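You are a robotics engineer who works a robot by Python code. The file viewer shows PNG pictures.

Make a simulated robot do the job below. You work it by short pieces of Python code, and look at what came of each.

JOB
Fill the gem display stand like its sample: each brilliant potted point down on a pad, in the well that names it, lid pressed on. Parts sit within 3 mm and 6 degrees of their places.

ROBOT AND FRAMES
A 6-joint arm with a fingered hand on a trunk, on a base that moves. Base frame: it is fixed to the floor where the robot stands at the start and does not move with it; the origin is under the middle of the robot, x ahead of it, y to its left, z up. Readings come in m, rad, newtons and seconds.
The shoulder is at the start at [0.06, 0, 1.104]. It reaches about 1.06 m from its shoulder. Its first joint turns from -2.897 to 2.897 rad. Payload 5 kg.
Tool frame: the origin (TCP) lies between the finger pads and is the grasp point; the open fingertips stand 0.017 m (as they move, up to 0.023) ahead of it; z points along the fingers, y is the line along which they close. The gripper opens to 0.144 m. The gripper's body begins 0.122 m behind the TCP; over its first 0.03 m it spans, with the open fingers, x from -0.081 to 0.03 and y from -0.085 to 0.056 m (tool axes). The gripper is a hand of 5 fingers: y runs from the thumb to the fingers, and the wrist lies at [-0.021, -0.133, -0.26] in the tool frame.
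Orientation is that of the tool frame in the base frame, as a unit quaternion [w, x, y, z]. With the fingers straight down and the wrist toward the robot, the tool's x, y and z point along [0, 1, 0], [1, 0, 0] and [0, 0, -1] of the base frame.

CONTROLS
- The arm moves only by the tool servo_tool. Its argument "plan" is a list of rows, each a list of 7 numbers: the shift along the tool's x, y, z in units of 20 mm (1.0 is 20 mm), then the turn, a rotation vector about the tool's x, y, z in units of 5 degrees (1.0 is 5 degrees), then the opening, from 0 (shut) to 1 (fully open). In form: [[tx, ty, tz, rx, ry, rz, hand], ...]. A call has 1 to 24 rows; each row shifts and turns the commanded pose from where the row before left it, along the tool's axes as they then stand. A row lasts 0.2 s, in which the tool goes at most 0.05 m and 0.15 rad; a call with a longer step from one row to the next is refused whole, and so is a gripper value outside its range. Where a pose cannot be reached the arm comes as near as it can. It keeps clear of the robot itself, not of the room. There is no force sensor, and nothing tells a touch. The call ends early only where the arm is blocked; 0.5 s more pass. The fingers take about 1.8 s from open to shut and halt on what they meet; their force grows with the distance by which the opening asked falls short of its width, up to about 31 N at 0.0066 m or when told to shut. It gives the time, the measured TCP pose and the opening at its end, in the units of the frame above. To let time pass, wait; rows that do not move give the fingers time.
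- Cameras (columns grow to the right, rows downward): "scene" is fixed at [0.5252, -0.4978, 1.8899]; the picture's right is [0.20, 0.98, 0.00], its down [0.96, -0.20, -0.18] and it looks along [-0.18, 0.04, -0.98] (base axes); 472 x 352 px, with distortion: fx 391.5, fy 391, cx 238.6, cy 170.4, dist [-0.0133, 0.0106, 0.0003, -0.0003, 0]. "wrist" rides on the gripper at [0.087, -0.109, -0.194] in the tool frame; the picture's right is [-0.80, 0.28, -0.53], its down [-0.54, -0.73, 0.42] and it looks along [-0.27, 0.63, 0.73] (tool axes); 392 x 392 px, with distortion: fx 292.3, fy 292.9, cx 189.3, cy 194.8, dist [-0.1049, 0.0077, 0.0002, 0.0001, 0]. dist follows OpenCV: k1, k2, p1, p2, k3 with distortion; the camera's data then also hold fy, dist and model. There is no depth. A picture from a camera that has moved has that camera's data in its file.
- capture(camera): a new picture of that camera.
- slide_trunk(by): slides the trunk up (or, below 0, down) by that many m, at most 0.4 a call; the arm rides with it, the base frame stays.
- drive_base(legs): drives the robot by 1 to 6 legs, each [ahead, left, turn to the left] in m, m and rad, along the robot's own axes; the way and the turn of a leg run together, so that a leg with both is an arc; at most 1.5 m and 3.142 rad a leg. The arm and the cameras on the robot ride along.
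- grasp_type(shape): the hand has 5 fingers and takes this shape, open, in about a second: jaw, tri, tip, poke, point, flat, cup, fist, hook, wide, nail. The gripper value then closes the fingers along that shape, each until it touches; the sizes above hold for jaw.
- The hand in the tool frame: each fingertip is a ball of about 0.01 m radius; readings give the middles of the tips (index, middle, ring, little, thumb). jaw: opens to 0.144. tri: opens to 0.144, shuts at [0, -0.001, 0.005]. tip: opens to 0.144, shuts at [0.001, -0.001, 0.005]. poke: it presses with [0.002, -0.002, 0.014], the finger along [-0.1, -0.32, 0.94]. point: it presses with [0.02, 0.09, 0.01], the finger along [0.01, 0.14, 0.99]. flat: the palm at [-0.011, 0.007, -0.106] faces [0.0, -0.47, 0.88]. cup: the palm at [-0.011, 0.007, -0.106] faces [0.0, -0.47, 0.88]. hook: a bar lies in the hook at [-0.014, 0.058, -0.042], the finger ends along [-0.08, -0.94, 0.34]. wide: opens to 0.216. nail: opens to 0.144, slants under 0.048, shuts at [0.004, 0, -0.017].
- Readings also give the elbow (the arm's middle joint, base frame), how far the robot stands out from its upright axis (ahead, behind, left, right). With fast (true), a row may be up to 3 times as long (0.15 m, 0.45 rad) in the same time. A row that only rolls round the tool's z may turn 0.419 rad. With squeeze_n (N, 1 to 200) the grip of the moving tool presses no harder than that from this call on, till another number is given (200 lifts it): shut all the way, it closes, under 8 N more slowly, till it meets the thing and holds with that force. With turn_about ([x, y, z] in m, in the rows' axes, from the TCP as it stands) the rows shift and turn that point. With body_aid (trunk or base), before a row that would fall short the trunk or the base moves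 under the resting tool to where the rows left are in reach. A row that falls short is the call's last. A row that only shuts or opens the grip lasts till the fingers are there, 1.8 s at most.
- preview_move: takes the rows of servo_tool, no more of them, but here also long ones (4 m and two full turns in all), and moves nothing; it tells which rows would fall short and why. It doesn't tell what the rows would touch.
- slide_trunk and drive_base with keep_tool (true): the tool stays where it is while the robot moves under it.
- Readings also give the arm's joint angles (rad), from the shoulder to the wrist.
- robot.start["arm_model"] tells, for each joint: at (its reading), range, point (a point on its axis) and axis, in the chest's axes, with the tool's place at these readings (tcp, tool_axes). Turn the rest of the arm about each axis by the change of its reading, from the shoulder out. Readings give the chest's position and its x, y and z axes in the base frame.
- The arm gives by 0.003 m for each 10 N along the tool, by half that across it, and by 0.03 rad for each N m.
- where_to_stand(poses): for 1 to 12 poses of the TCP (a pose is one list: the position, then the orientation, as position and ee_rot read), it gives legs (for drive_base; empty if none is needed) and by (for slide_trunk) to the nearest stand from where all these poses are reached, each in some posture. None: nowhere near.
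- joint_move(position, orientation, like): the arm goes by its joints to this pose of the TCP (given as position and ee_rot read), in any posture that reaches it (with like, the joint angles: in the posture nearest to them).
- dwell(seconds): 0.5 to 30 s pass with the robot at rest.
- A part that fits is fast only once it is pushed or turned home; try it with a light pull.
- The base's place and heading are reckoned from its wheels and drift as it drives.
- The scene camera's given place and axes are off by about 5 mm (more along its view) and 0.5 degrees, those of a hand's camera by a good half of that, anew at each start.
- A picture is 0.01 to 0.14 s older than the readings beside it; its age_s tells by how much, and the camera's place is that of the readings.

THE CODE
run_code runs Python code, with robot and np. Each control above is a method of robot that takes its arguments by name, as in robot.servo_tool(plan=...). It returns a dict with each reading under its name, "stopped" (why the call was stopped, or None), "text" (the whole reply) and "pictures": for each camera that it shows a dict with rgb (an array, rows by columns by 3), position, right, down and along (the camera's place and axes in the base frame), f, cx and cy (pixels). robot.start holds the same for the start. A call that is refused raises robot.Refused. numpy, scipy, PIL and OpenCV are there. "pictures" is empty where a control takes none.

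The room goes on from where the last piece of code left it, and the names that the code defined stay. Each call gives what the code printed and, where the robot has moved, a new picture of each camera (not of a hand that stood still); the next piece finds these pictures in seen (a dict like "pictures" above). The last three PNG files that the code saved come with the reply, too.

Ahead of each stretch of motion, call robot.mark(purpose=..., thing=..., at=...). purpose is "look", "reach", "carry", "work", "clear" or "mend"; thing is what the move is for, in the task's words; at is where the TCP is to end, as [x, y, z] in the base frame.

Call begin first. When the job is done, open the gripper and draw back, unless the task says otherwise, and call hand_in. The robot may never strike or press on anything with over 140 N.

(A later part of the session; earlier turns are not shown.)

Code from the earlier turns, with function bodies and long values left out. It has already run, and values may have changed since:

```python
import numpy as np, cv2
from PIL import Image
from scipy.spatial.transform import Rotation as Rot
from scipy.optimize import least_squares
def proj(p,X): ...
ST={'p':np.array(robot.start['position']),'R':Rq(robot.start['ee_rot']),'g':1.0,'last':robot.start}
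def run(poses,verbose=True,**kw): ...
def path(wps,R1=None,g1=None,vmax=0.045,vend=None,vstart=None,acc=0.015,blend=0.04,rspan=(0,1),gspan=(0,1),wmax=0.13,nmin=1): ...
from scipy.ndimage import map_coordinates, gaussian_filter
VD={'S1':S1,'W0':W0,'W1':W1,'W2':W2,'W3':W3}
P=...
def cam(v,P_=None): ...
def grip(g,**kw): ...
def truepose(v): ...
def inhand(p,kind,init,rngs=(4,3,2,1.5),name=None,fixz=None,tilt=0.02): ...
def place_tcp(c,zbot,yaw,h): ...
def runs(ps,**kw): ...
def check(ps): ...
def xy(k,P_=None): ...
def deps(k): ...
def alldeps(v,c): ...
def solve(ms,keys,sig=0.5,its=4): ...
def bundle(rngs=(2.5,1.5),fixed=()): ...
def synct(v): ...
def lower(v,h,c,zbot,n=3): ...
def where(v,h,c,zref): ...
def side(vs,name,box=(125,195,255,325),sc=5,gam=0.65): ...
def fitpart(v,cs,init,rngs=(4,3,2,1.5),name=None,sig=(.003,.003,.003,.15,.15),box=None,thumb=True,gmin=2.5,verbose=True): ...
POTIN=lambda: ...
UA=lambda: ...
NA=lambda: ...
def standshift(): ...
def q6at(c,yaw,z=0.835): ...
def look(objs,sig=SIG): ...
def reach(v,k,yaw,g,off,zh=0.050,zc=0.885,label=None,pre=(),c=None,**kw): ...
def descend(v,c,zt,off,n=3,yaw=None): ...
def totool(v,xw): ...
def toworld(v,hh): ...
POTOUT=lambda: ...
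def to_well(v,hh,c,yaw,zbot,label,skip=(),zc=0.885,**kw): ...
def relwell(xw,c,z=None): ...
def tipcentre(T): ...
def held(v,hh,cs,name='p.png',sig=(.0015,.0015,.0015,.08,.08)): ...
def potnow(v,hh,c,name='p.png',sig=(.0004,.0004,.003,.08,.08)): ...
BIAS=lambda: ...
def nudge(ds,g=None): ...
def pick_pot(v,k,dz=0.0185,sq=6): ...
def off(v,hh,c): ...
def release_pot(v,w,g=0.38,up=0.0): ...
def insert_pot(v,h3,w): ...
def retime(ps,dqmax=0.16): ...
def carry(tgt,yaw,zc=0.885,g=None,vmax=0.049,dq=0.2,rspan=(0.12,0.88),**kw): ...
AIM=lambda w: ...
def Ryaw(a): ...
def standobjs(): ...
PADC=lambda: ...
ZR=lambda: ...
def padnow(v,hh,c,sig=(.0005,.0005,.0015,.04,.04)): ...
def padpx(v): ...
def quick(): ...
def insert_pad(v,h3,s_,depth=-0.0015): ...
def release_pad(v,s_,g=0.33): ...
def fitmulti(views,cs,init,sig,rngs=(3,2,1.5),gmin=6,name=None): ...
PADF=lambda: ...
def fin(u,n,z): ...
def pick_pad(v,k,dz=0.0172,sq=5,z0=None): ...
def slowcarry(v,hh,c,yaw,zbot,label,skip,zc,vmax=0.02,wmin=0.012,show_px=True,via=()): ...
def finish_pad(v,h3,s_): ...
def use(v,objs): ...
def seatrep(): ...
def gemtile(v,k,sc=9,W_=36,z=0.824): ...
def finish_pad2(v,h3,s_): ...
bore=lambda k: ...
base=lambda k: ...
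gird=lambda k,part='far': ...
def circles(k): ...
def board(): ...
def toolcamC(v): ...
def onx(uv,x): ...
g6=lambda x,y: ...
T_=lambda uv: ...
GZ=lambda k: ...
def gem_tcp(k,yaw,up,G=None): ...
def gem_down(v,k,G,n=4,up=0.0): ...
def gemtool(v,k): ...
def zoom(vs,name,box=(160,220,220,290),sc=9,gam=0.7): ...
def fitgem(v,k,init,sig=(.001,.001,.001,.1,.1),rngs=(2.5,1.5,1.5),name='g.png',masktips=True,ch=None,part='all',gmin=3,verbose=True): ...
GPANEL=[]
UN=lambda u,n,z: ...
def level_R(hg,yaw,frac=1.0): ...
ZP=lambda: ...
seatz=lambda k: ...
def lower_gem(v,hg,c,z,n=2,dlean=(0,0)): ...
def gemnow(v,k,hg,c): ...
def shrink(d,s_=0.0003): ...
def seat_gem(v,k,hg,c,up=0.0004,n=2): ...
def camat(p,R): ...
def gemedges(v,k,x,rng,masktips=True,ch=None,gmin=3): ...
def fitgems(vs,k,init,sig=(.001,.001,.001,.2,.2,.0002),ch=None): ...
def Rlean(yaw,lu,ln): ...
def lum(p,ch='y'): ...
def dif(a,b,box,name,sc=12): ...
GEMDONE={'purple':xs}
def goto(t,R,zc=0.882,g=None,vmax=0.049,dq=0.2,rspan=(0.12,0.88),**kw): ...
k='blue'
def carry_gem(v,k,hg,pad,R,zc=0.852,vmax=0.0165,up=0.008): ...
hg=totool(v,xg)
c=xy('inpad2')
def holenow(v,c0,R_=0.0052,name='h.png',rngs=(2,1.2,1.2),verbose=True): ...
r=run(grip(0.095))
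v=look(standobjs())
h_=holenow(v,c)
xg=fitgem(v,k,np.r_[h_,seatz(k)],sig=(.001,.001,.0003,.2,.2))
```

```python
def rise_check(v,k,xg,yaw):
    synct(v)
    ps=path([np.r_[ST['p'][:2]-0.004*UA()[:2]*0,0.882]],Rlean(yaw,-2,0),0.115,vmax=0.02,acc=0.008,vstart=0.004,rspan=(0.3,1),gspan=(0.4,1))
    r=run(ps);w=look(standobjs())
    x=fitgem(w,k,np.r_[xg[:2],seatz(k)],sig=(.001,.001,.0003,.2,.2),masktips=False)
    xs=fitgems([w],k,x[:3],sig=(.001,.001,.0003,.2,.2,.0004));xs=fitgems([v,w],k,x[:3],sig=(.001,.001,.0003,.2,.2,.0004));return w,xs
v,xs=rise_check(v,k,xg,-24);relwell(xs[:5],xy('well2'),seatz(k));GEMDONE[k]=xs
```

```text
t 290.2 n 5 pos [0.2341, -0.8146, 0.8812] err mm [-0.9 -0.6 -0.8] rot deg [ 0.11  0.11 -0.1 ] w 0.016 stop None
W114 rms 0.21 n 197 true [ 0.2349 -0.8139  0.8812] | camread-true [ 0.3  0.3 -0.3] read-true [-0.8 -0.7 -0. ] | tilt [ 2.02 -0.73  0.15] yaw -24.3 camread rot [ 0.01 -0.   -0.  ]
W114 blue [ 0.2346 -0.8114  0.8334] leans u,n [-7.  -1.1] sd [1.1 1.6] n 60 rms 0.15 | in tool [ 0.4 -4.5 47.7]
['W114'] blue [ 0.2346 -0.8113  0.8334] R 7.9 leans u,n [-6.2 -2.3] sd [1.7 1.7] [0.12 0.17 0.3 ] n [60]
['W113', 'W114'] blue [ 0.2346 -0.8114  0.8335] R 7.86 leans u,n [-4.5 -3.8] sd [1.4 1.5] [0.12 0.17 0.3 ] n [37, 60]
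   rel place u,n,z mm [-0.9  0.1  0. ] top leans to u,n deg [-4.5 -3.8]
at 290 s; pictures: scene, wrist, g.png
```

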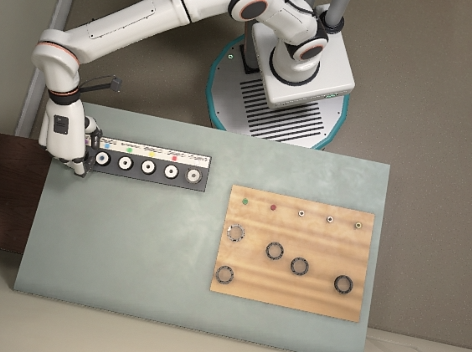

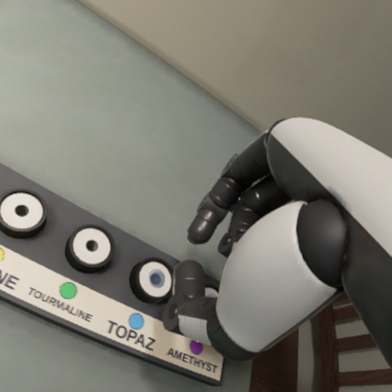

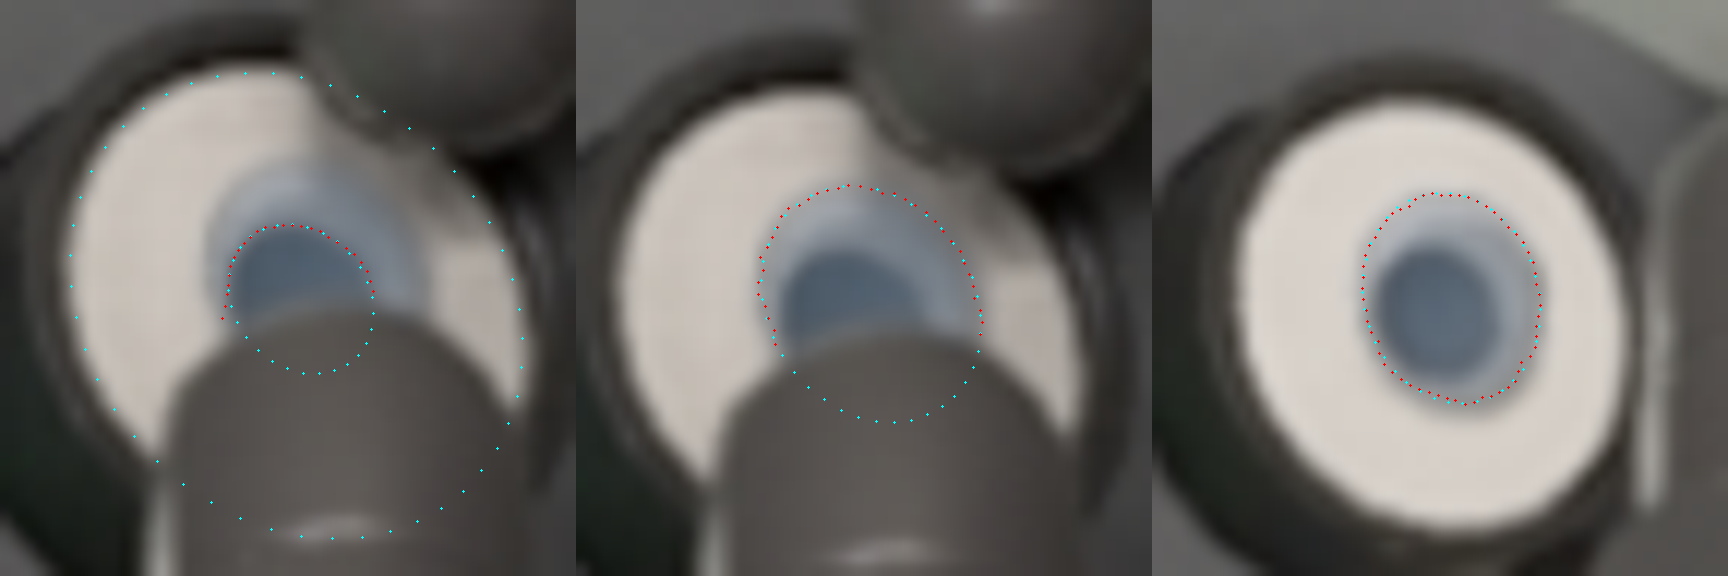

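```python
from scipy.special import erf
from scipy.ndimage import gaussian_filter
a_=[robot.capture(camera='wrist')['pictures']['wrist']['rgb'].astype(float) for _ in range(2)];print('repeat diff',np.abs(a_[0]-a_[1]).mean())
def ellmask(C,cen,R_,tilt,UV):
    """signed distance (px, inside positive) of image points to a projected circle"""
    ang=np.linspace(0,2*np.pi,36,endpoint=False);uv=proj(C,cen+np.c_[R_*np.cos(ang),R_*np.sin(ang),0*ang]@Rot.from_rotvec([tilt[0],tilt[1],0]).as_matrix().T)
    m=uv.mean(0);A=np.linalg.inv(2*np.cov((uv-m).T,bias=True));d=UV-m;g=d@A;q=np.sqrt((g*d).sum(-1)+1e-12)
    return (1-q)*q/np.sqrt((g*g).sum(-1)+1e-12)
def gemmodel(vs,k,init,R0=None,sigR=0.0004,name='m.png',rmax=0.0135,thick=0.0002,wc=1.0,verbose=True,fixsig=None):
    R0=R0 or P[k+'R'];SS=3;D=[]
    for v in vs:
        p=VD[v];C=cam(v);tp,tR=truepose(v);cc=np.round(proj(C,np.r_[init[:2],ZP()+0.001])).astype(int);W_=20
        ys,xs_=np.mgrid[cc[1]-W_:cc[1]+W_+1,cc[0]-W_:cc[0]+W_+1];UV=np.stack([xs_,ys],-1).astype(float)
        n_=(2*W_+1)*SS;o=(np.arange(n_)+.5)/SS-.5;UVs=np.stack(np.meshgrid(cc[0]-W_+o,cc[1]-W_+o),-1)
        ok=ellmask(C,np.r_[init[:2],ZP()],rmax,(0,0),UV)>0
        th=proj(C,tp+tR@p['tips'][4]);ix=proj(C,tp+tR@p['tips'][0]);rt=0.0108*292/np.linalg.norm(tp+tR@p['tips'][4]-C['position'])+2.5
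        ok&=(np.linalg.norm(UV-th,axis=-1)>rt)&~((UV[...,1]>th[1])&(np.abs(UV[...,0]-th[0])<rt))&(np.linalg.norm(UV-ix,axis=-1)>16)
        a=p['rgbf'][ys,xs_];Y=a@[.299,.587,.114];I=np.stack([Y,(a[...,2]-Y)*.564,(a[...,0]-Y)*.713],-1)
        D.append((C,UVs,ok,I,(UVs-cc)/10,a))
    def basis(x,d,j):
        C,UVs,ok,I,q,_=d;cen=np.r_[x[0],x[1],x[2]];st=lambda s:np.clip(s*SS+.5,0,1)
        e=x[9+7*j:16+7*j]
        ax=Rot.from_rotvec([x[3],x[4],0]).apply([0,0,1.])
        M=st(np.maximum(ellmask(C,cen+ax*thick,x[5],x[3:5],UVs),ellmask(C,cen-ax*thick,x[5],x[3:5],UVs)))
        S=.5+.5*erf(ellmask(C,np.r_[x[:2]+e[:2],ZP()],x[5]+e[2],(0,0),UVs)/abs(e[3]))
        H=st(ellmask(C,np.r_[x[:2]+e[4:6],ZP()],0.0052+e[6],(0,0),UVs));X,Y_=q[...,0],q[...,1]
        B=np.stack([1+0*X,X,Y_,S*(1-H),M,M*X,M*Y_,M*S*(1-H),H,H*X,H*Y_,M*X*X,M*X*Y_,M*Y_*Y_],-1)
        n=ok.shape[0];Bd=lambda s:gaussian_filter(B,(s*SS,s*SS,0),mode='nearest')[SS//2::SS,SS//2::SS]
        By,By2=Bd(abs(x[6])),Bd(abs(x[6])*2)
        return By+x[8]*(By-By2),Bd(abs(x[7]))
    def res(x,img=False):
        out=[];ims=[]
        for j,d in enumerate(D):
            By,Bc=basis(x,d,j);ok,I=d[2],d[3];Mo=np.zeros_like(I)
            for ch,B,w in ((0,By,1/1.5),(1,Bc,wc/1.0),(2,Bc,wc/1.0)):
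                A=B[ok];co=np.linalg.solve(A.T@A+1e-3*np.eye(A.shape[1]),A.T@I[...,ch][ok]);Mo[...,ch]=B@co;out.append((Mo[...,ch]-I[...,ch])[ok]*w)
            ims.append(Mo)
        if img: return ims
        return np.concatenate(out+[(x-x0)/sg])
    x0=np.r_[np.r_[init,0,0][:5],R0,0.6,1.1,0.0,np.tile([0,0,0,0.8,0,0,0],len(vs))];x0[3:5]=0
    sg=np.r_[.001,.001,.0002,.3,.3,sigR,.3,.4,.3,np.tile([.002,.002,.0004,.4,.0005,.0005,.0002],len(vs))]
    best=None
    xi=x0.copy();xi[3:5]=np.r_[init,0,0][3:5]
    for j in range(len(vs)): xi[9+7*j:11+7*j]=-0.0012*NA()[:2]-0.0012*UA()[:2]
    so=least_squares(lambda z:res(x0+z*sg),(xi-x0)/sg,loss='soft_l1',f_scale=2,diff_step=None,jac=lambda z:(lambda f0:np.stack([(res(x0+(z+0.02*np.eye(len(z))[i])*sg)-f0)/0.02 for i in range(len(z))],1))(res(x0+z*sg)),max_nfev=15,xtol=1e-3,ftol=1e-4)
    x=x0+so.x*sg;sd=np.sqrt(np.diag(np.linalg.inv(so.jac.T@so.jac)))*sg;ax=np.array([x[4],-x[3],0])
    if verbose: print(vs,k,x[:3].round(4),'R',round(x[5]*1e3,2),'LEANS u,n',np.degrees([ax@UA(),ax@NA()]).round(1),'sd',np.degrees(sd[3:5]).round(1),'blur',x[6:9].round(2),'rms',round(np.sqrt(np.mean(so.fun**2)),2),'shadow',(x[9:12]*1e3).round(1),round(x[12],2),'hole',(x[13:16]*1e3).round(2))
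    if name:
        rows=[]
        for d,Mo in zip(D,res(x,True)):
            ok,I=d[2],d[3];t=[I[...,0],Mo[...,0]*ok,128+(I-Mo)[...,0]*8*ok,128+I[...,1]*4,128+(I-Mo)[...,1]*16*ok,128+(I-Mo)[...,2]*16*ok]
            rows.append(cv2.resize(np.clip(np.hstack(t),0,255).astype(np.uint8),None,fx=7,fy=7,interpolation=cv2.INTER_NEAREST))
        Image.fromarray(np.vstack(rows)).save(name)
    return x
import time;t0=time.time()
x_=gemmodel(['W114'],'blue',xs[:3]);print(time.time()-t0)
x_=gemmodel(['W103'],'purple',GEMDONE['purple'][:3],name='m2.png')
x_=gemmodel(['W98'],'purple',np.r_[0.2119,-0.871,0.8344],name='m3.png')
```

```text
repeat diff 5.924256820074969
['W114'] blue [ 0.2351 -0.8111  0.8336] R 7.86 LEANS u,n [5.5 0.5] sd [0.9 0.9] blur [0.65 1.03 0.23] rms 1.02 shadow [-1.3 -1.6  0. ] 0.65 hole [-0.96 -0.29  0.15]
6.969283819198608
['W103'] purple [ 0.212  -0.8699  0.8342] R 9.44 LEANS u,n [ 0.3 -3.8] sd [0.4 0.5] blur [0.64 1.05 0.14] rms 1.3 shadow [-0.7 -2.6 -0.3] 0.82 hole [-0.17 -0.2   0.16]
['W98'] purple [ 0.2125 -0.871   0.8344] R 8.8 LEANS u,n [ 1.8 -0.1] sd [0.7 0.6] blur [0.75 1.08 0.45] rms 1.54 shadow [-1.2 -2.1  0.1] 0.78 hole [-0.88 -0.29  0.2 ]
at 290 s; pictures: m.png, m2.png, m3.png
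```

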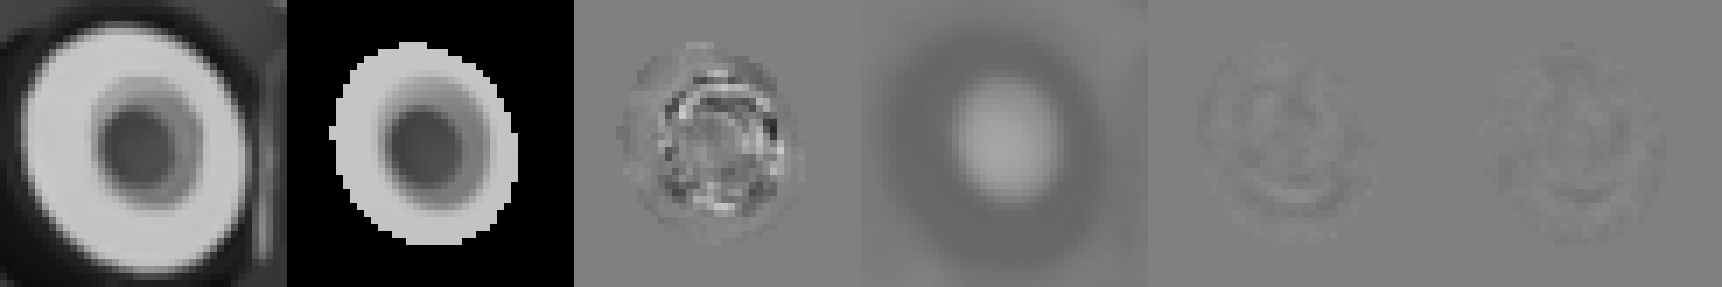

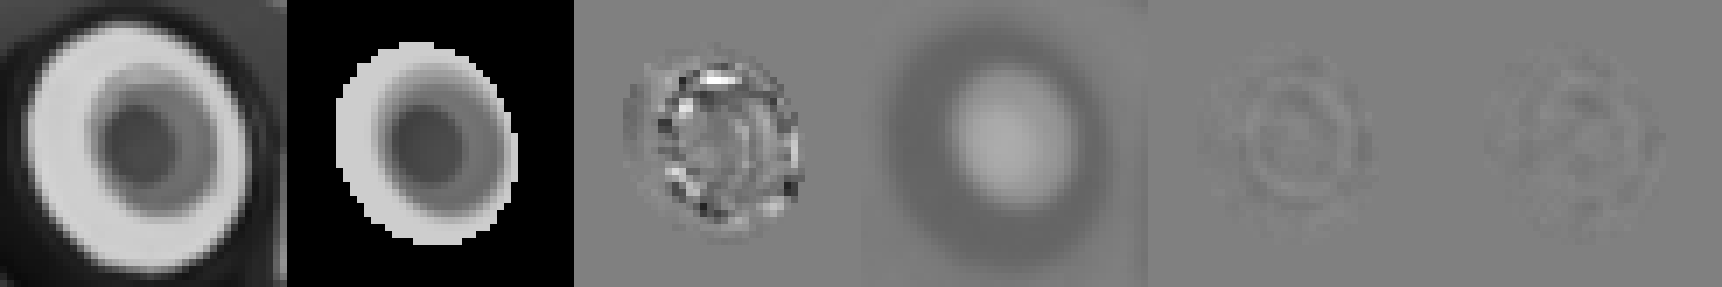

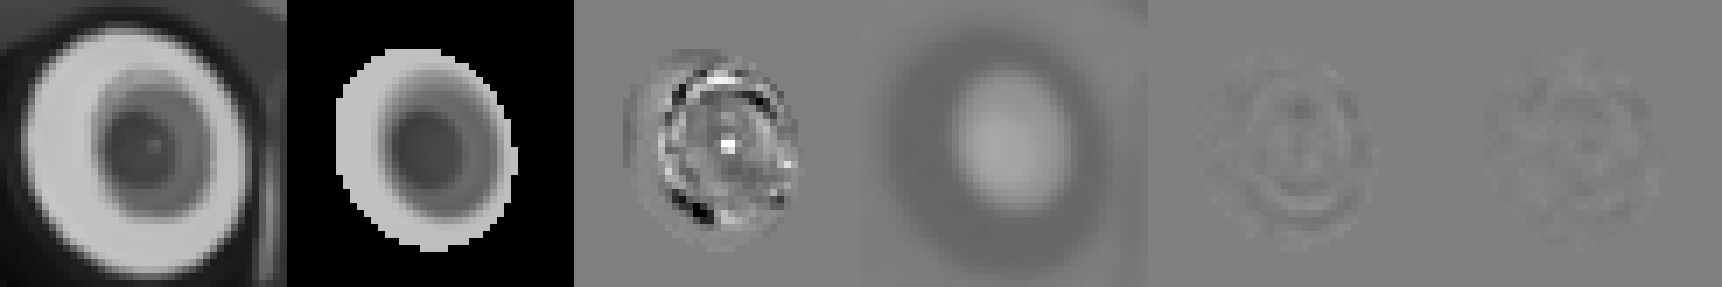

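```python
def deepen(v,n=40):
    p=VD[v];ims=[robot.capture(camera='wrist')['pictures']['wrist']['rgb'].astype(np.float32) for _ in range(n)]
    p['rgbf']=(np.sum(ims,0)+4*p['rgbf'])/(n+4);p['rgb']=np.clip(p['rgbf']+.5,0,255).astype(np.uint8)
    for key in [q for q in p if q.startswith('L') and len(q)==2]: del p[key]
    return ims
t0=time.time();ims=deepen(v,40);print(time.time()-t0)
print([round(i[270:285,145:150].mean(),1) for i in ims[:12]])
a=VD[v]['rgbf'][258:298,136:176];pad=VD[v]['rgbf'][270:282,141:146].reshape(-1,3).mean(0);print(pad)
pn=pad/np.linalg.norm(pad);d=a-(a@pn)[...,None]*pn;g=d[20,22]/np.linalg.norm(d[20,22]);ch=d@g;print(g)
np.set_printoptions(linewidth=250)
print(ch[8:32,8:32].round(0).astype(int))
print((a@[.299,.587,.114])[8:32,8:32].round(0).astype(int))
Image.fromarray(np.hstack([cv2.resize(np.clip(i,0,255).astype(np.uint8),None,fx=20,fy=20,interpolation=cv2.INTER_NEAREST) for i in (a,np.dstack([ch*9]*3))])).save('a.png')
```

```text
13.290778875350952
[np.float32(194.4), np.float32(189.5), np.float32(186.6), np.float32(198.9), np.float32(178.3), np.float32(188.9), np.float32(194.4), np.float32(216.0), np.float32(193.4), np.float32(187.3), np.float32(199.8), np.float32(203.7)]
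[206.54884 198.55647 189.00114]
[-0.6756881   0.00117692  0.73718673]
[[ 2  1  0  0  0  0  0  0  0  0  0  0  0  0  0  0  0  0  0  0 -1 -2 -3 -2]
 [ 1  0  0  0  0  0  0  0  1  1  2  2  2  1  1  0  0 -1 -1  0  1 -1 -2 -3]
 [ 0  0  0  0  0  0  0  1  2  3  5  6  5  5  4  2  1  0 -1 -1  0  1  0 -2]
 [ 0  0  0  0  0  0  1  3  5  7  9 10 10  9  7  6  4  2  0 -1 -1  0  1 -1]
 [ 0  0  0  0  0  1  3  6  9 12 14 15 15 14 13 11  8  5  2  0 -1  0  1  0]
 [ 0  0  0  0  1  2  5  9 13 16 17 17 17 17 16 14 12  8  4  2  0  0  0  1]
 [ 0  0  0  0  2  4  8 13 17 18 18 18 18 18 17 16 14 11  7  3  1  0  0  1]
 [ 0  0  0  1  2  5 10 16 18 19 19 19 19 19 19 18 16 13 10  5  2  0  0  0]
 [ 0  0  0  1  3  7 13 17 18 19 20 20 20 20 19 19 18 16 12  7  4  1  0  0]
 [ 0  0  0  1  4  8 14 17 18 20 22 22 22 21 20 20 19 17 14  9  4  2  0  0]
 [ 0  0  0  1  4  9 14 16 19 22 23 23 23 23 22 20 20 18 16 10  5  2  0 -1]
 [ 0  0  0  1  4  9 14 17 20 22 23 24 24 24 23 21 20 19 17 11  5  3  0  0]
 [ 0  0  0  1  4  9 13 17 20 23 24 24 24 24 23 22 21 20 17 12  6  3  0  0]
 [ 0  0  0  1  4  7 12 16 20 23 24 25 24 24 23 22 21 20 17 11  6  3  1  0]
 [ 0  0  0  0  2  5 10 15 19 22 24 24 24 24 23 22 20 19 16 11  5  2  0  0]
 [ 0  0  0  0  1  4  9 13 17 21 23 24 24 23 22 21 20 18 15  9  5  2  0  0]
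 [ 0  0  0  0  0  3  6 11 15 18 21 22 22 22 21 20 19 17 13  7  3  1  0  0]
 [ 0  0  0  0  0  1  3  8 12 15 18 20 20 20 19 18 17 14  9  4  2  0  0  0]
 [ 0  0  0  0 -1  0  1  4  7 11 15 17 17 17 17 16 14 10  5  2  0  0  0  0]
 [ 0  0  0  0 -1 -1  0  1  3  7 10 12 13 14 14 12  9  5  2  0  0  0 -1  0]
 [ 0  0  0  0  0 -1 -1  0  1  3  4  6  7  8  7  5  3  1  0  0  0 -1  0  0]
 [ 1  0  0  0  0  0  0  0  0  1  1  1  2  3  2  1  0  0  0  0  0  0  0  0]
 [ 1  0  0  0  0  0  0  0  0  0  0  0  0  0  0  0 -1 -1  0  0  0  0  0  0]
 [ 2  1  0  0  0  0  0  0  0  0  0  0  0  0  0  0  0  0  0  0  0  0  0  0]]
[[196 202 200 199 199 200 201 201 201 201 201 201 200 199 198 197 197 198 197 183 143  77  26  24]
 [202 200 199 199 199 200 201 201 202 202 202 203 202 201 200 198 197 196 197 199 188 142  73  26]
 [200 199 199 199 200 200 201 202 201 197 194 195 195 195 194 195 197 197 196 197 199 188 139  70]
 [199 198 199 200 201 201 202 199 191 175 165 164 163 164 162 173 188 195 196 196 197 200 185 127]
 [200 200 200 201 201 202 198 186 174 167 166 164 162 161 158 160 167 182 194 197 196 199 198 166]
 [201 201 201 202 203 200 185 167 166 164 155 149 147 147 145 145 147 158 180 195 197 198 200 189]
 [201 202 202 202 202 190 167 163 162 152 137 131 131 133 133 131 132 137 159 186 197 198 198 197]
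 [201 201 202 202 198 173 158 161 143 117 103 100 104 116 126 130 128 127 139 164 191 199 197 199]
 [200 201 201 202 197 166 155 142 104  76  71  70  75  88 106 122 128 127 129 140 174 197 198 198]
 [200 201 201 201 193 162 141 103  72  65  67  67  69  72  83 105 123 129 126 125 153 193 198 197]
 [199 200 201 201 190 158 123  78  63  67  69  70  71  72  74  87 113 129 129 122 139 189 199 197]
 [199 200 201 199 186 155 109  70  64  69  71  72  73  75  75  80 104 127 132 125 135 186 199 197]
 [199 200 201 201 193 155 103  70  66  70  73  74  75  77  78  80  98 124 132 126 141 189 200 197]
 [199 200 201 201 194 150 103  70  67  72  75  76  77  78  79  80  94 121 131 125 145 193 201 199]
 [200 200 200 200 194 158 116  76  67  72  76  77  78  79  80  79  89 117 128 124 146 190 200 199]
 [200 200 200 200 196 175 133  88  68  70  75  78  78  79  79  81  95 119 125 127 157 193 200 199]
 [201 200 200 199 198 186 147 111  81  69  73  76  77  77  78  86 108 125 124 131 168 196 200 198]
 [200 200 200 199 197 190 169 138 106  82  76  77  77  78  85 101 119 126 122 135 173 197 199 198]
 [200 199 199 199 197 193 182 156 127 108  99  96  93  97 107 121 125 121 124 151 182 198 198 198]
 [199 198 199 198 198 196 190 176 154 135 123 121 117 119 124 127 122 121 139 170 191 198 198 197]
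 [199 198 198 198 198 198 196 192 184 166 145 136 127 123 122 125 130 143 168 190 197 198 197 197]
 [201 198 198 198 199 199 198 198 197 191 176 164 156 152 149 150 159 175 191 198 198 197 197 197]
 [200 200 198 198 199 199 199 199 199 199 196 191 187 185 183 184 189 195 199 199 197 196 197 199]
 [183 200 198 196 197 198 197 198 198 198 200 199 198 198 198 198 198 199 198 198 197 197 197 200]]
at 290 s; pictures: a.png
```

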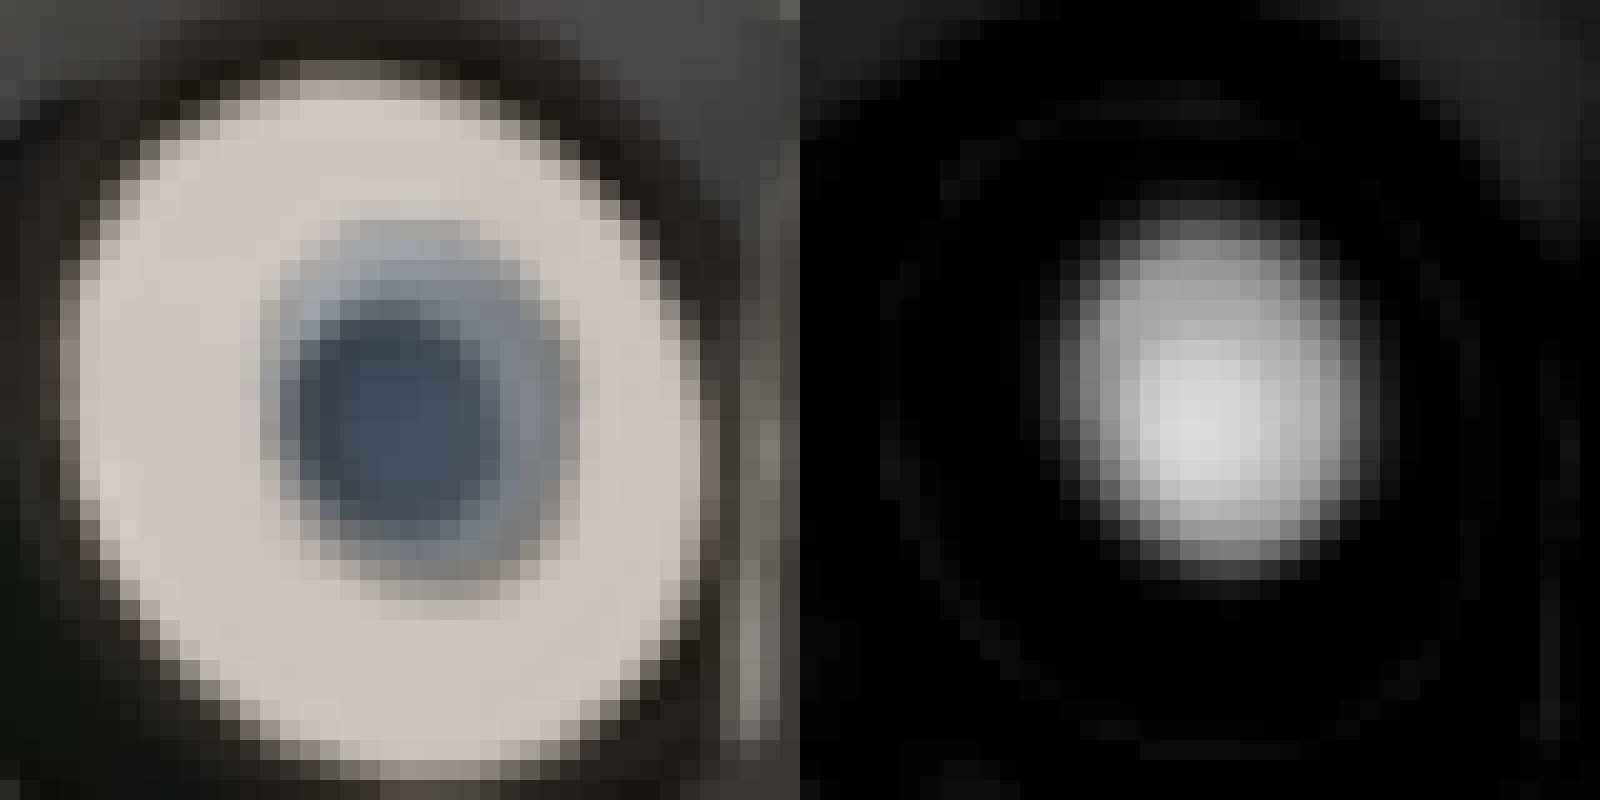

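```python
def gemmodel(vs,k,init,R0=None,sigR=0.0004,name='m.png',rmax=0.0135,thick=0.00015,wy=1/8,verbose=True,lin=False,sigz=.0002):
    R0=R0 or P[k+'R'];SS=3;D=[]
    for v in vs:
        p=VD[v];C=cam(v);tp,tR=truepose(v);cc=np.round(proj(C,np.r_[init[:2],ZP()+0.001])).astype(int);W_=20
        ys,xs_=np.mgrid[cc[1]-W_:cc[1]+W_+1,cc[0]-W_:cc[0]+W_+1];UV=np.stack([xs_,ys],-1).astype(float)
        n_=(2*W_+1)*SS;o=(np.arange(n_)+.5)/SS-.5;UVs=np.stack(np.meshgrid(cc[0]-W_+o,cc[1]-W_+o),-1)
        ok=ellmask(C,np.r_[init[:2],ZP()],rmax,(0,0),UV)>0
        th=proj(C,tp+tR@p['tips'][4]);ix=proj(C,tp+tR@p['tips'][0]);rt=0.0108*292/np.linalg.norm(tp+tR@p['tips'][4]-C['position'])+2.5
        if np.linalg.norm(th-cc)<45: ok&=(np.linalg.norm(UV-th,axis=-1)>rt)&~((UV[...,1]>th[1])&(np.abs(UV[...,0]-th[0])<rt))&(np.linalg.norm(UV-ix,axis=-1)>16)
        a=p['rgbf'][ys,xs_];Y=a@[.299,.587,.114];dg=ellmask(C,np.r_[init[:2],seatz(k)],R0,(0,0),UV)
        out=ok&(dg<-3);out&=Y>np.percentile(Y[out],50);pn=a[out].mean(0);pn/=pn@[.299,.587,.114];d=a-Y[...,None]*pn;g=d[ok&(dg>2)].mean(0);amp=np.linalg.norm(g);g/=amp
        D.append((C,UVs,ok,np.stack([Y,d@g/amp*25],-1),(UVs-cc)/10,a))
    def basis(x,d,j):
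        C,UVs,ok,I,q,_=d;cen=np.r_[x[0],x[1],x[2]];st=lambda s:np.clip(s*SS+.5,0,1)
        e=x[9+7*j:16+7*j];ax=Rot.from_rotvec([x[3],x[4],0]).apply([0,0,1.])
        M=st(np.maximum(ellmask(C,cen+ax*thick,x[5],x[3:5],UVs),ellmask(C,cen-ax*thick,x[5],x[3:5],UVs)))
        S=.5+.5*erf(ellmask(C,np.r_[x[:2]+e[:2],ZP()],R0+e[2],(0,0),UVs)/abs(e[3]))
        H=st(ellmask(C,np.r_[x[:2]+e[4:6],ZP()],0.0052+e[6],(0,0),UVs));X,Y_=q[...,0],q[...,1]
        B=np.stack([1+0*X,M,M*S*(1-H),H,M*X,M*Y_,X,Y_,S*(1-H)],-1)
        Bd=lambda B,s:gaussian_filter(B,(s*SS,s*SS,0),mode='nearest')[SS//2::SS,SS//2::SS]
        Bc=B[...,:6 if lin else 4];b1=Bd(Bc,abs(x[7]))
        return Bd(B,abs(x[6])),b1+x[8]*(b1-Bd(Bc,abs(x[7])*2))
    def res(x,img=False):
        out=[];ims=[]
        for j,d in enumerate(D):
            By,Bc=basis(x,d,j);ok,I=d[2],d[3];Mo=np.zeros_like(I)
            for ch,B,w in ((0,By,wy),(1,Bc,1/0.4)):
                A=B[ok];co=np.linalg.solve(A.T@A+1e-3*np.eye(A.shape[1]),A.T@I[...,ch][ok]);Mo[...,ch]=B@co;out.append((Mo[...,ch]-I[...,ch])[ok]*w)
            ims.append(Mo)
        if img: return ims
        return np.concatenate(out+[(x-x0)/sg])
    x0=np.r_[init[:3],0,0,R0,0.6,1.05,0.0,np.tile([0,0,0,0.8,0,0,0],len(vs))]
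    sg=np.r_[.001,.001,sigz,.3,.3,sigR,.1,.2,.2,np.tile([.002,.002,.0004,.3,.0005,.0005,.0002],len(vs))]
    xi=x0.copy();xi[3:5]=np.r_[init,0,0][3:5]
    for j in range(len(vs)): xi[9+7*j:11+7*j]=[-0.001,-0.002]
    so=least_squares(lambda z:res(x0+z*sg),(xi-x0)/sg,loss='soft_l1',f_scale=2,jac=lambda z:(lambda f0:np.stack([(res(x0+(z+0.02*np.eye(len(z))[i])*sg)-f0)/0.02 for i in range(len(z))],1))(res(x0+z*sg)),max_nfev=12,xtol=1e-3,ftol=1e-4)
    x=x0+so.x*sg;sd=np.sqrt(np.diag(np.linalg.inv(so.jac.T@so.jac)))*sg;ax=np.array([x[4],-x[3],0])
    if verbose: print(vs,k,x[:3].round(4),'R',round(x[5]*1e3,2),'LEANS u,n',np.degrees([ax@UA(),ax@NA()]).round(1),'sd',np.degrees(sd[3:5]).round(1),'blur',x[6:9].round(2),'rms',round(np.sqrt(np.mean(so.fun**2)),2),'shadow',(x[9:12]*1e3).round(1),round(x[12],2),'hole u,n',(np.array([x[13:15]@UA()[:2],x[13:15]@NA()[:2],x[15]])*1e3).round(2))
    if name:
        rows=[]
        for d,Mo in zip(D,res(x,True)):
            ok,I=d[2],d[3];t=[I[...,0],128+(I-Mo)[...,0]*6*ok,I[...,1]*8*ok,128+(I-Mo)[...,1]*50*ok]
            rows.append(cv2.resize(np.clip(np.hstack(t),0,255).astype(np.uint8),None,fx=7,fy=7,interpolation=cv2.INTER_NEAREST))
        MP.extend(rows);Image.fromarray(np.vstack(MP[-4:])).save(name)
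    return x
MP=[]
for lin in (False,True):
    x_=gemmodel(['W114'],'blue',xs[:3],lin=lin)
    x_=gemmodel(['W113'],'blue',xs[:3],lin=lin,sigR=0.0001,R0=x_[5])
    x_=gemmodel(['W103'],'purple',GEMDONE['purple'][:3],lin=lin)
    x_=gemmodel(['W98'],'purple',np.r_[0.2119,-0.871,0.8344],lin=lin)
```

```text
['W114'] blue [ 0.2347 -0.811   0.8335] R 7.88 LEANS u,n [-7.4 -1.6] sd [0.3 0.2] blur [0.78 1.35 0.09] rms 1.13 shadow [-1.1 -2.1 -0.4] 1.0 hole u,n [-1.19 -0.05 -1.18]
['W113'] blue [ 0.2349 -0.8114  0.8334] R 7.56 LEANS u,n [-1.3 -3. ] sd [0.6 0.4] blur [ 1.    1.23 -0.19] rms 1.65 shadow [-4.4 -7.5  1.2] 0.55 hole u,n [-0.32  0.74 -1.34]
['W103'] purple [ 0.2121 -0.8699  0.8342] R 9.02 LEANS u,n [-2.3 -1.3] sd [0.2 0.2] blur [ 0.66  1.28 -0.05] rms 0.96 shadow [-0.4 -2.5  0.1] 1.24 hole u,n [-0.8   0.05 -0.36]
['W98'] purple [ 0.212  -0.8708  0.8346] R 8.97 LEANS u,n [-7.5 -1. ] sd [0.2 0.2] blur [0.64 1.36 0.11] rms 1.04 shadow [-0.7 -2.4 -0.2] 0.85 hole u,n [-1.03 -0.1  -0.33]
['W114'] blue [ 0.2346 -0.8109  0.8336] R 7.71 LEANS u,n [-6.5 -2.3] sd [0.3 0.2] blur [0.92 1.42 0.13] rms 1.09 shadow [-0.9 -2.4 -0.1] 0.34 hole u,n [-0.59  0.6  -1.15]
['W113'] blue [ 0.2345 -0.8112  0.8336] R 7.63 LEANS u,n [ 0.3 -4.1] sd [0.7 0.7] blur [ 0.92  1.3  -0.11] rms 1.52 shadow [-5.5 -6.1  2.6] 0.95 hole u,n [-0.27 -0.55 -0.08]
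['W103'] purple [ 0.212  -0.8698  0.8343] R 8.9 LEANS u,n [-1.9 -1.4] sd [0.3 0.2] blur [ 0.67  1.31 -0.07] rms 0.93 shadow [-0.2 -2.6  0.3] 1.11 hole u,n [-0.39  0.28 -0.15]
['W98'] purple [ 0.2119 -0.8708  0.8344] R 8.86 LEANS u,n [-6.9 -0.7] sd [0.3 0.2] blur [0.64 1.42 0.09] rms 1.0 shadow [-0.5 -2.4 -0. ] 0.79 hole u,n [-0.38 -0.08 -0.12]
at 290 s; pictures: m.png
```

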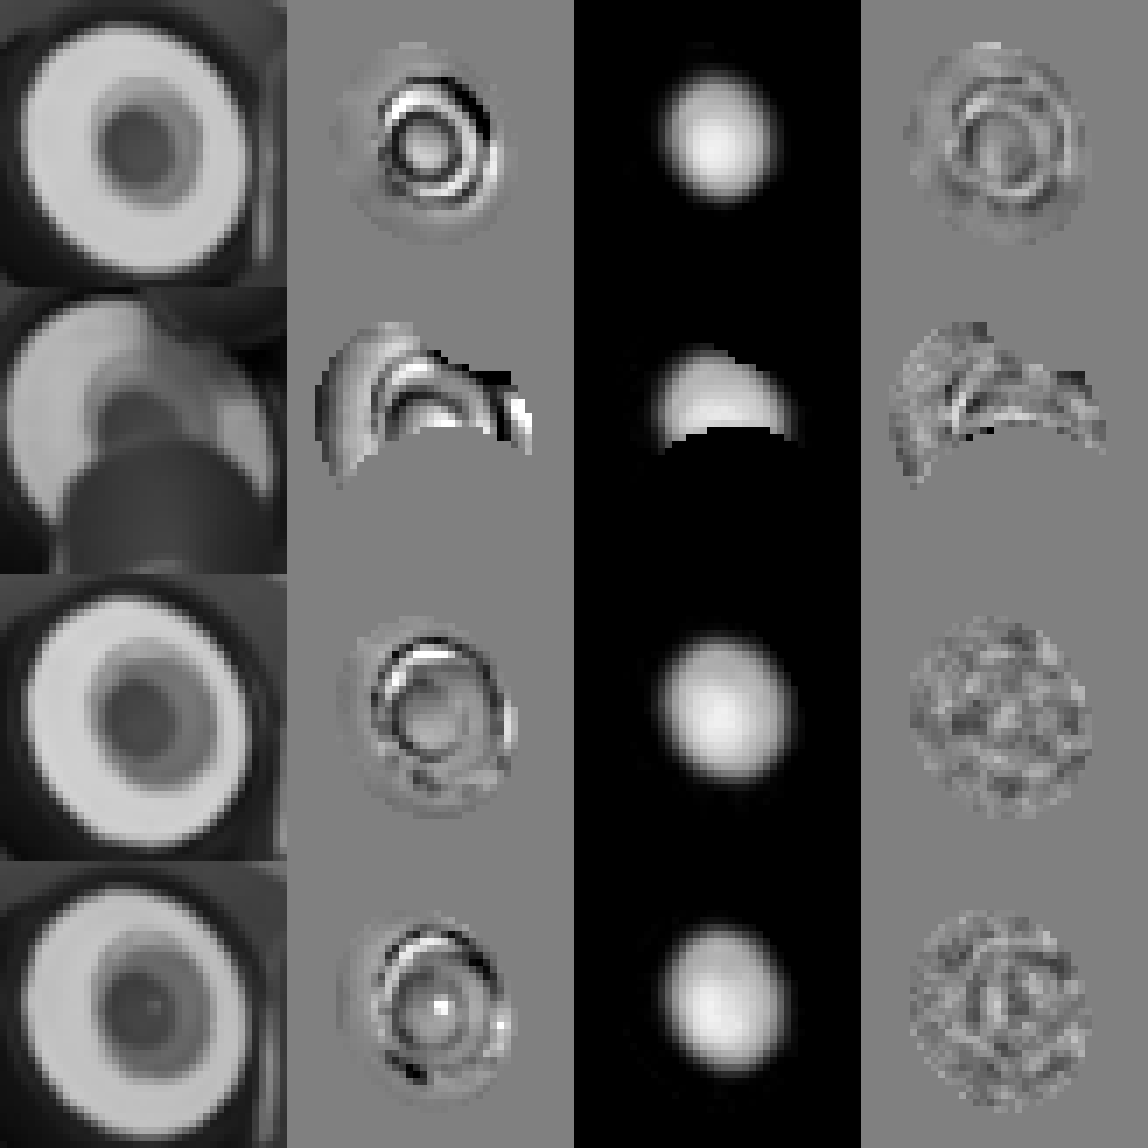

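```python
P['blueR']=0.00785
xs=np.r_[0.2346,-0.8112,seatz(k),0,0];a_=np.radians(-6.5)*UA()+np.radians(-2)*NA();xs[3],xs[4]=-a_[1],a_[0]
synct(v);Rg=Rlean(-24,-7,0);GP2=np.array([0.0032,-0.0004,-0.0076])
t=xs[:3]+[0,0,0.006]-Rg@GP2
ps=path([t],Rg,0.1,vmax=0.018,acc=0.008,rspan=(0,0.8),vend=0.003);print(len(ps),t)
robot.mark(purpose='mend',thing='topaz brilliant that leans on its pad',at=list(t-[0,0,0.006]))
r=run(ps);v=look(standobjs())
tp,tR=truepose(v);print('gem in tool',(tR.T@(xs[:3]-tp)*1e3).round(1),r['fingertips'][0],r['fingertips'][4])
xg=fitgem(v,k,xs[:5],sig=(.001,.001,.0003,.2,.2))
```

```text
5 [ 0.23450228 -0.81362589  0.8314415 ]
t 291.6 n 5 pos [0.2337, -0.8156, 0.8319] err mm [-0.8 -2.   0.5] rot deg [ 0.03  0.02 -0.06] w 0.0157 stop None
W115 rms 0.14 n 206 true [ 0.234  -0.8142  0.8325] | camread-true [-0.   0.1  0.4] read-true [-0.3 -1.4 -0.6] | tilt [ 6.56 -2.64  0.47] yaw -24.48 camread rot [ 0.02 -0.03 -0.02]
gem in tool [ 3.  -0.7 -0.5] [0.0036, 0.0187, -0.0155] [0.0029, -0.0187, -0.0183]
W115 blue [ 0.2349 -0.8117  0.8334] leans u,n [-2.4 -3.4] sd [1.8 2.9] n 34 rms 0.16 | in tool [ 2.7 -0.2 -0.5]
at 292 s; pictures: scene, wrist, g.png
```

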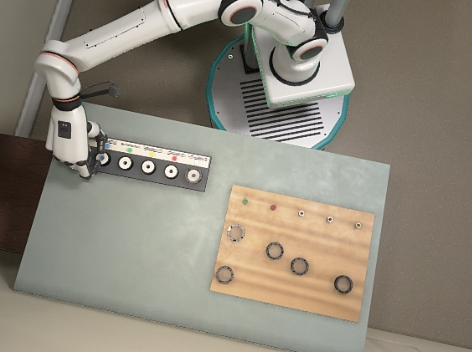

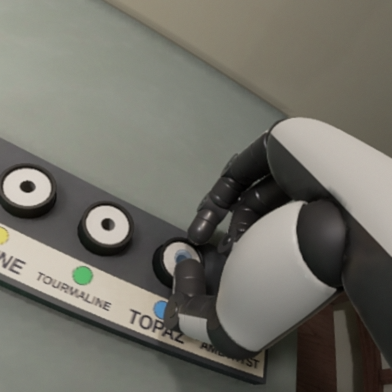

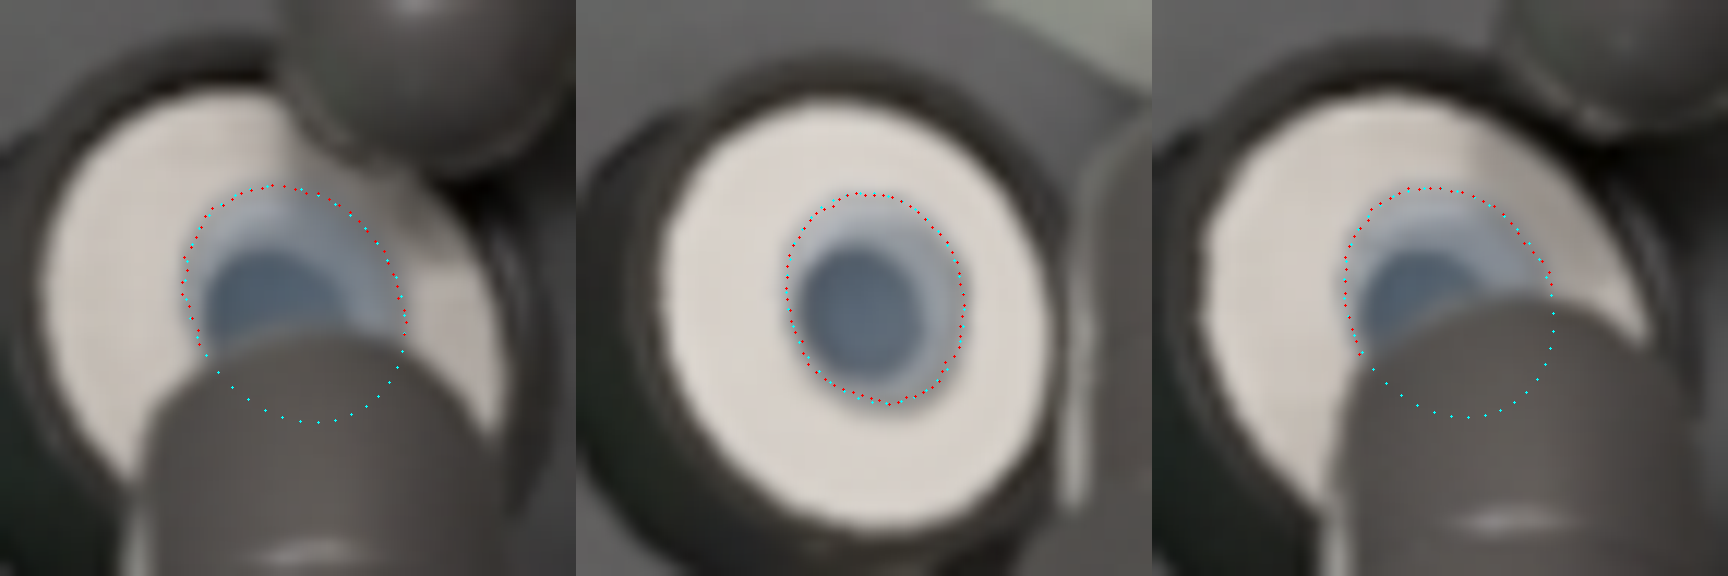

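```python
def down_to(v,X,G,n=3):
    synct(v);t=X[:3]-ST['R']@G;d=t-ST['p'];d[:2]=shrink(d[:2]);out=[]
    for i in range(1,n+1):
        s_=i/n;a=min(1,i/max(1,n-1));out.append((ST['p']+np.r_[d[:2]*a,d[2]*(1-(1-s_)**1.6)],ST['R'].copy(),ST['g']))
    return out
xs[:2]=[0.2347,-0.8114]
r=run(down_to(v,xs,GP2));v=look(standobjs())
tp,tR=truepose(v);print('gem in tool',(tR.T@(xs[:3]-tp)*1e3).round(1),r['fingertips'][0],r['fingertips'][4])
h_=holenow(v,c,name='x.png');xg=fitgem(v,k,xs[:5],sig=(.001,.001,.0003,.2,.2));relwell(xg,c,seatz(k))
```

```text
t 292.2 n 3 pos [0.2349, -0.814, 0.8245] err mm [ 0.6 -0.  -0.9] rot deg [-0.05 -0.   -0.06] w 0.0161 stop None
W116 rms 0.16 n 206 true [ 0.2343 -0.814   0.8258] | camread-true [-0.   0.5 -1.4] read-true [ 0.6  0.  -1.3] | tilt [ 6.55 -2.72  0.48] yaw -24.51 camread rot [ 0.02  0.   -0.01]
gem in tool [ 3.5 -0.2 -7.1] [0.0036, 0.0187, -0.0155] [0.0029, -0.0187, -0.0183]
W116 hole shift u,n -0.75 -1.31 n 28 sd [0.08 0.09]
W116 blue [ 0.2348 -0.8117  0.8334] leans u,n [-3.  -4.5] sd [1.3 2.6] n 37 rms 0.14 | in tool [ 3.3  0.  -7.2]
   rel place u,n,z mm [-0.7 -1.   0. ] top leans to u,n deg [-3.  -4.5]
at 292 s; pictures: scene, wrist, x.png, g.png
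```

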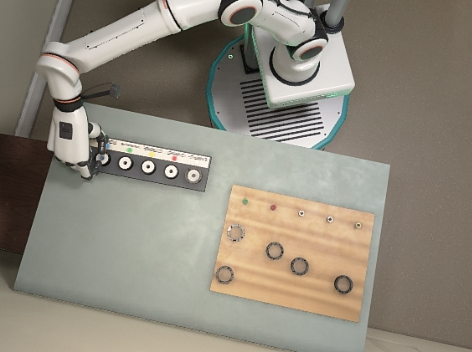

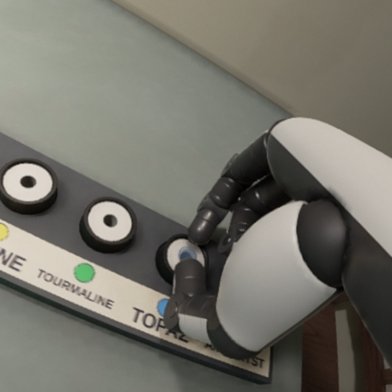

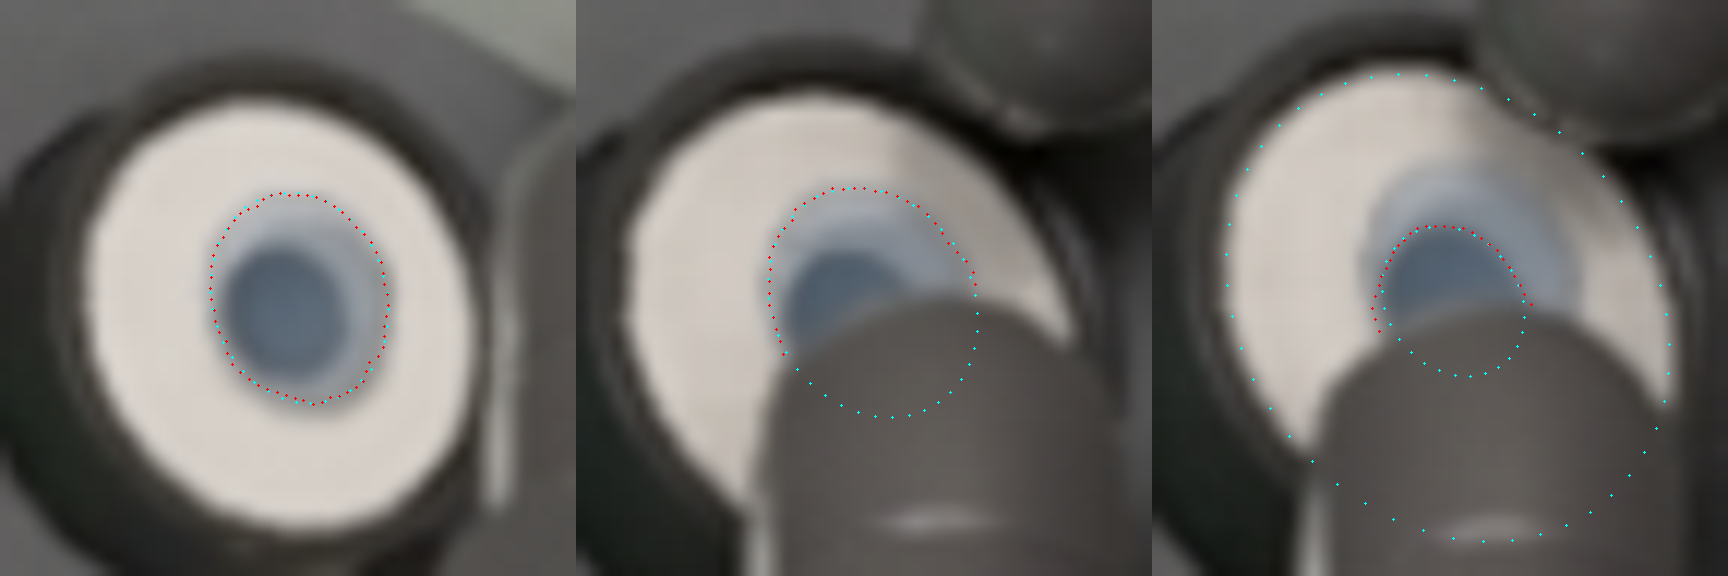

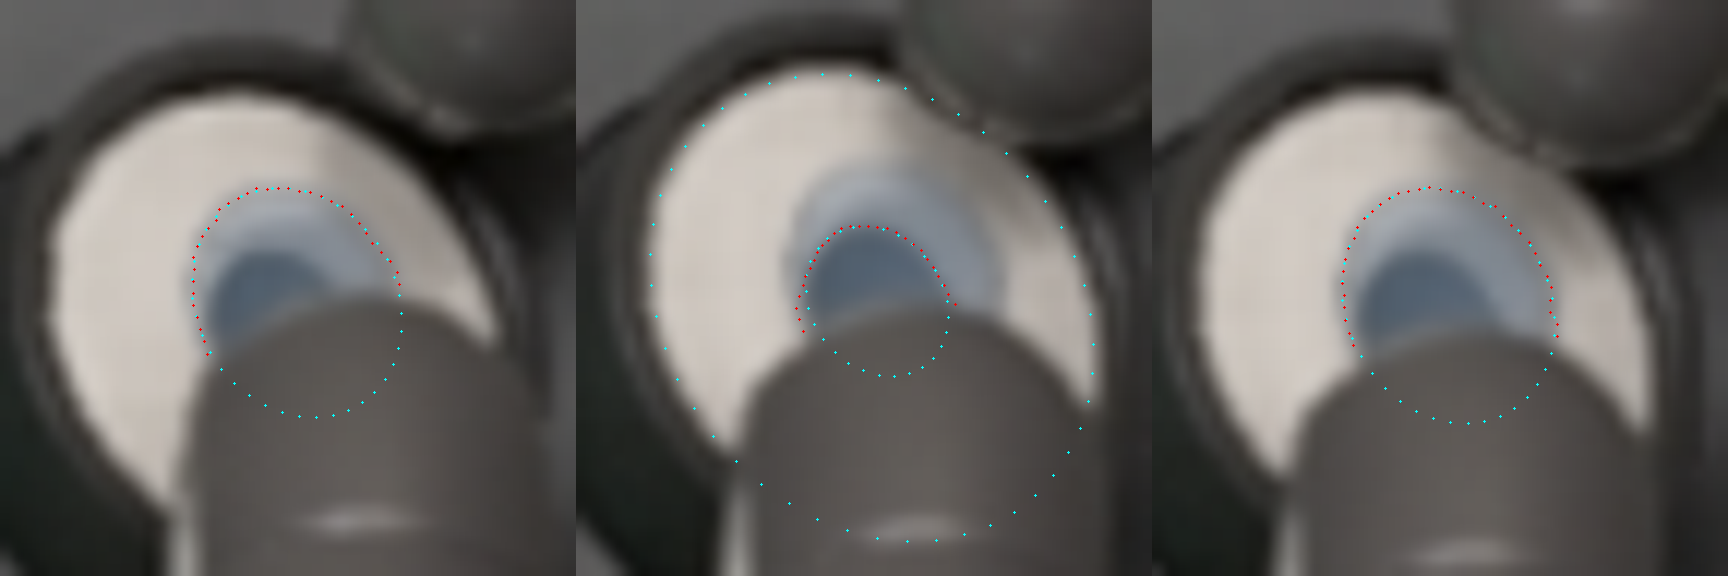

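```python
r=run(grip(0)+grip(0),squeeze_n=2);v=look(standobjs());print(r['fingertips'][0],r['fingertips'][4])
h_=holenow(v,c,name='x.png');xg=fitgem(v,k,xs[:5],sig=(.001,.001,.0005,.2,.2));relwell(xg,c,seatz(k))
side(['W112','W116',v],'b.png',box=(160,228,216,284),sc=10)
```

```text
t 293.3 n 2 pos [0.2356, -0.8144, 0.8237] err mm [ 1.3 -0.4 -1.7] rot deg [-0.05 -0.   -0.06] w 0.0084 stop None
W117 rms 0.19 n 208 true [ 0.2346 -0.814   0.8252] | camread-true [-0.   0.5 -1.3] read-true [ 1.  -0.4 -1.5] | tilt [ 6.55 -2.67  0.48] yaw -24.5 camread rot [ 0.03 -0.01 -0.02]
[0.0048, 0.0127, -0.0156] [0.003, -0.0169, -0.0193]
W117 hole shift u,n -0.25 -1.62 n 15 sd [0.1  0.13]
W117 blue [ 0.2352 -0.8113  0.8334] leans u,n [ 5.1 -8.4] sd [2.3 6. ] n 21 rms 0.08 | in tool [ 3.7 -0.  -7.9]
   rel place u,n,z mm [-0.3 -0.7  0.1] top leans to u,n deg [ 5.1 -8.4]
at 293 s; pictures: scene, wrist, x.png, g.png, b.png
```

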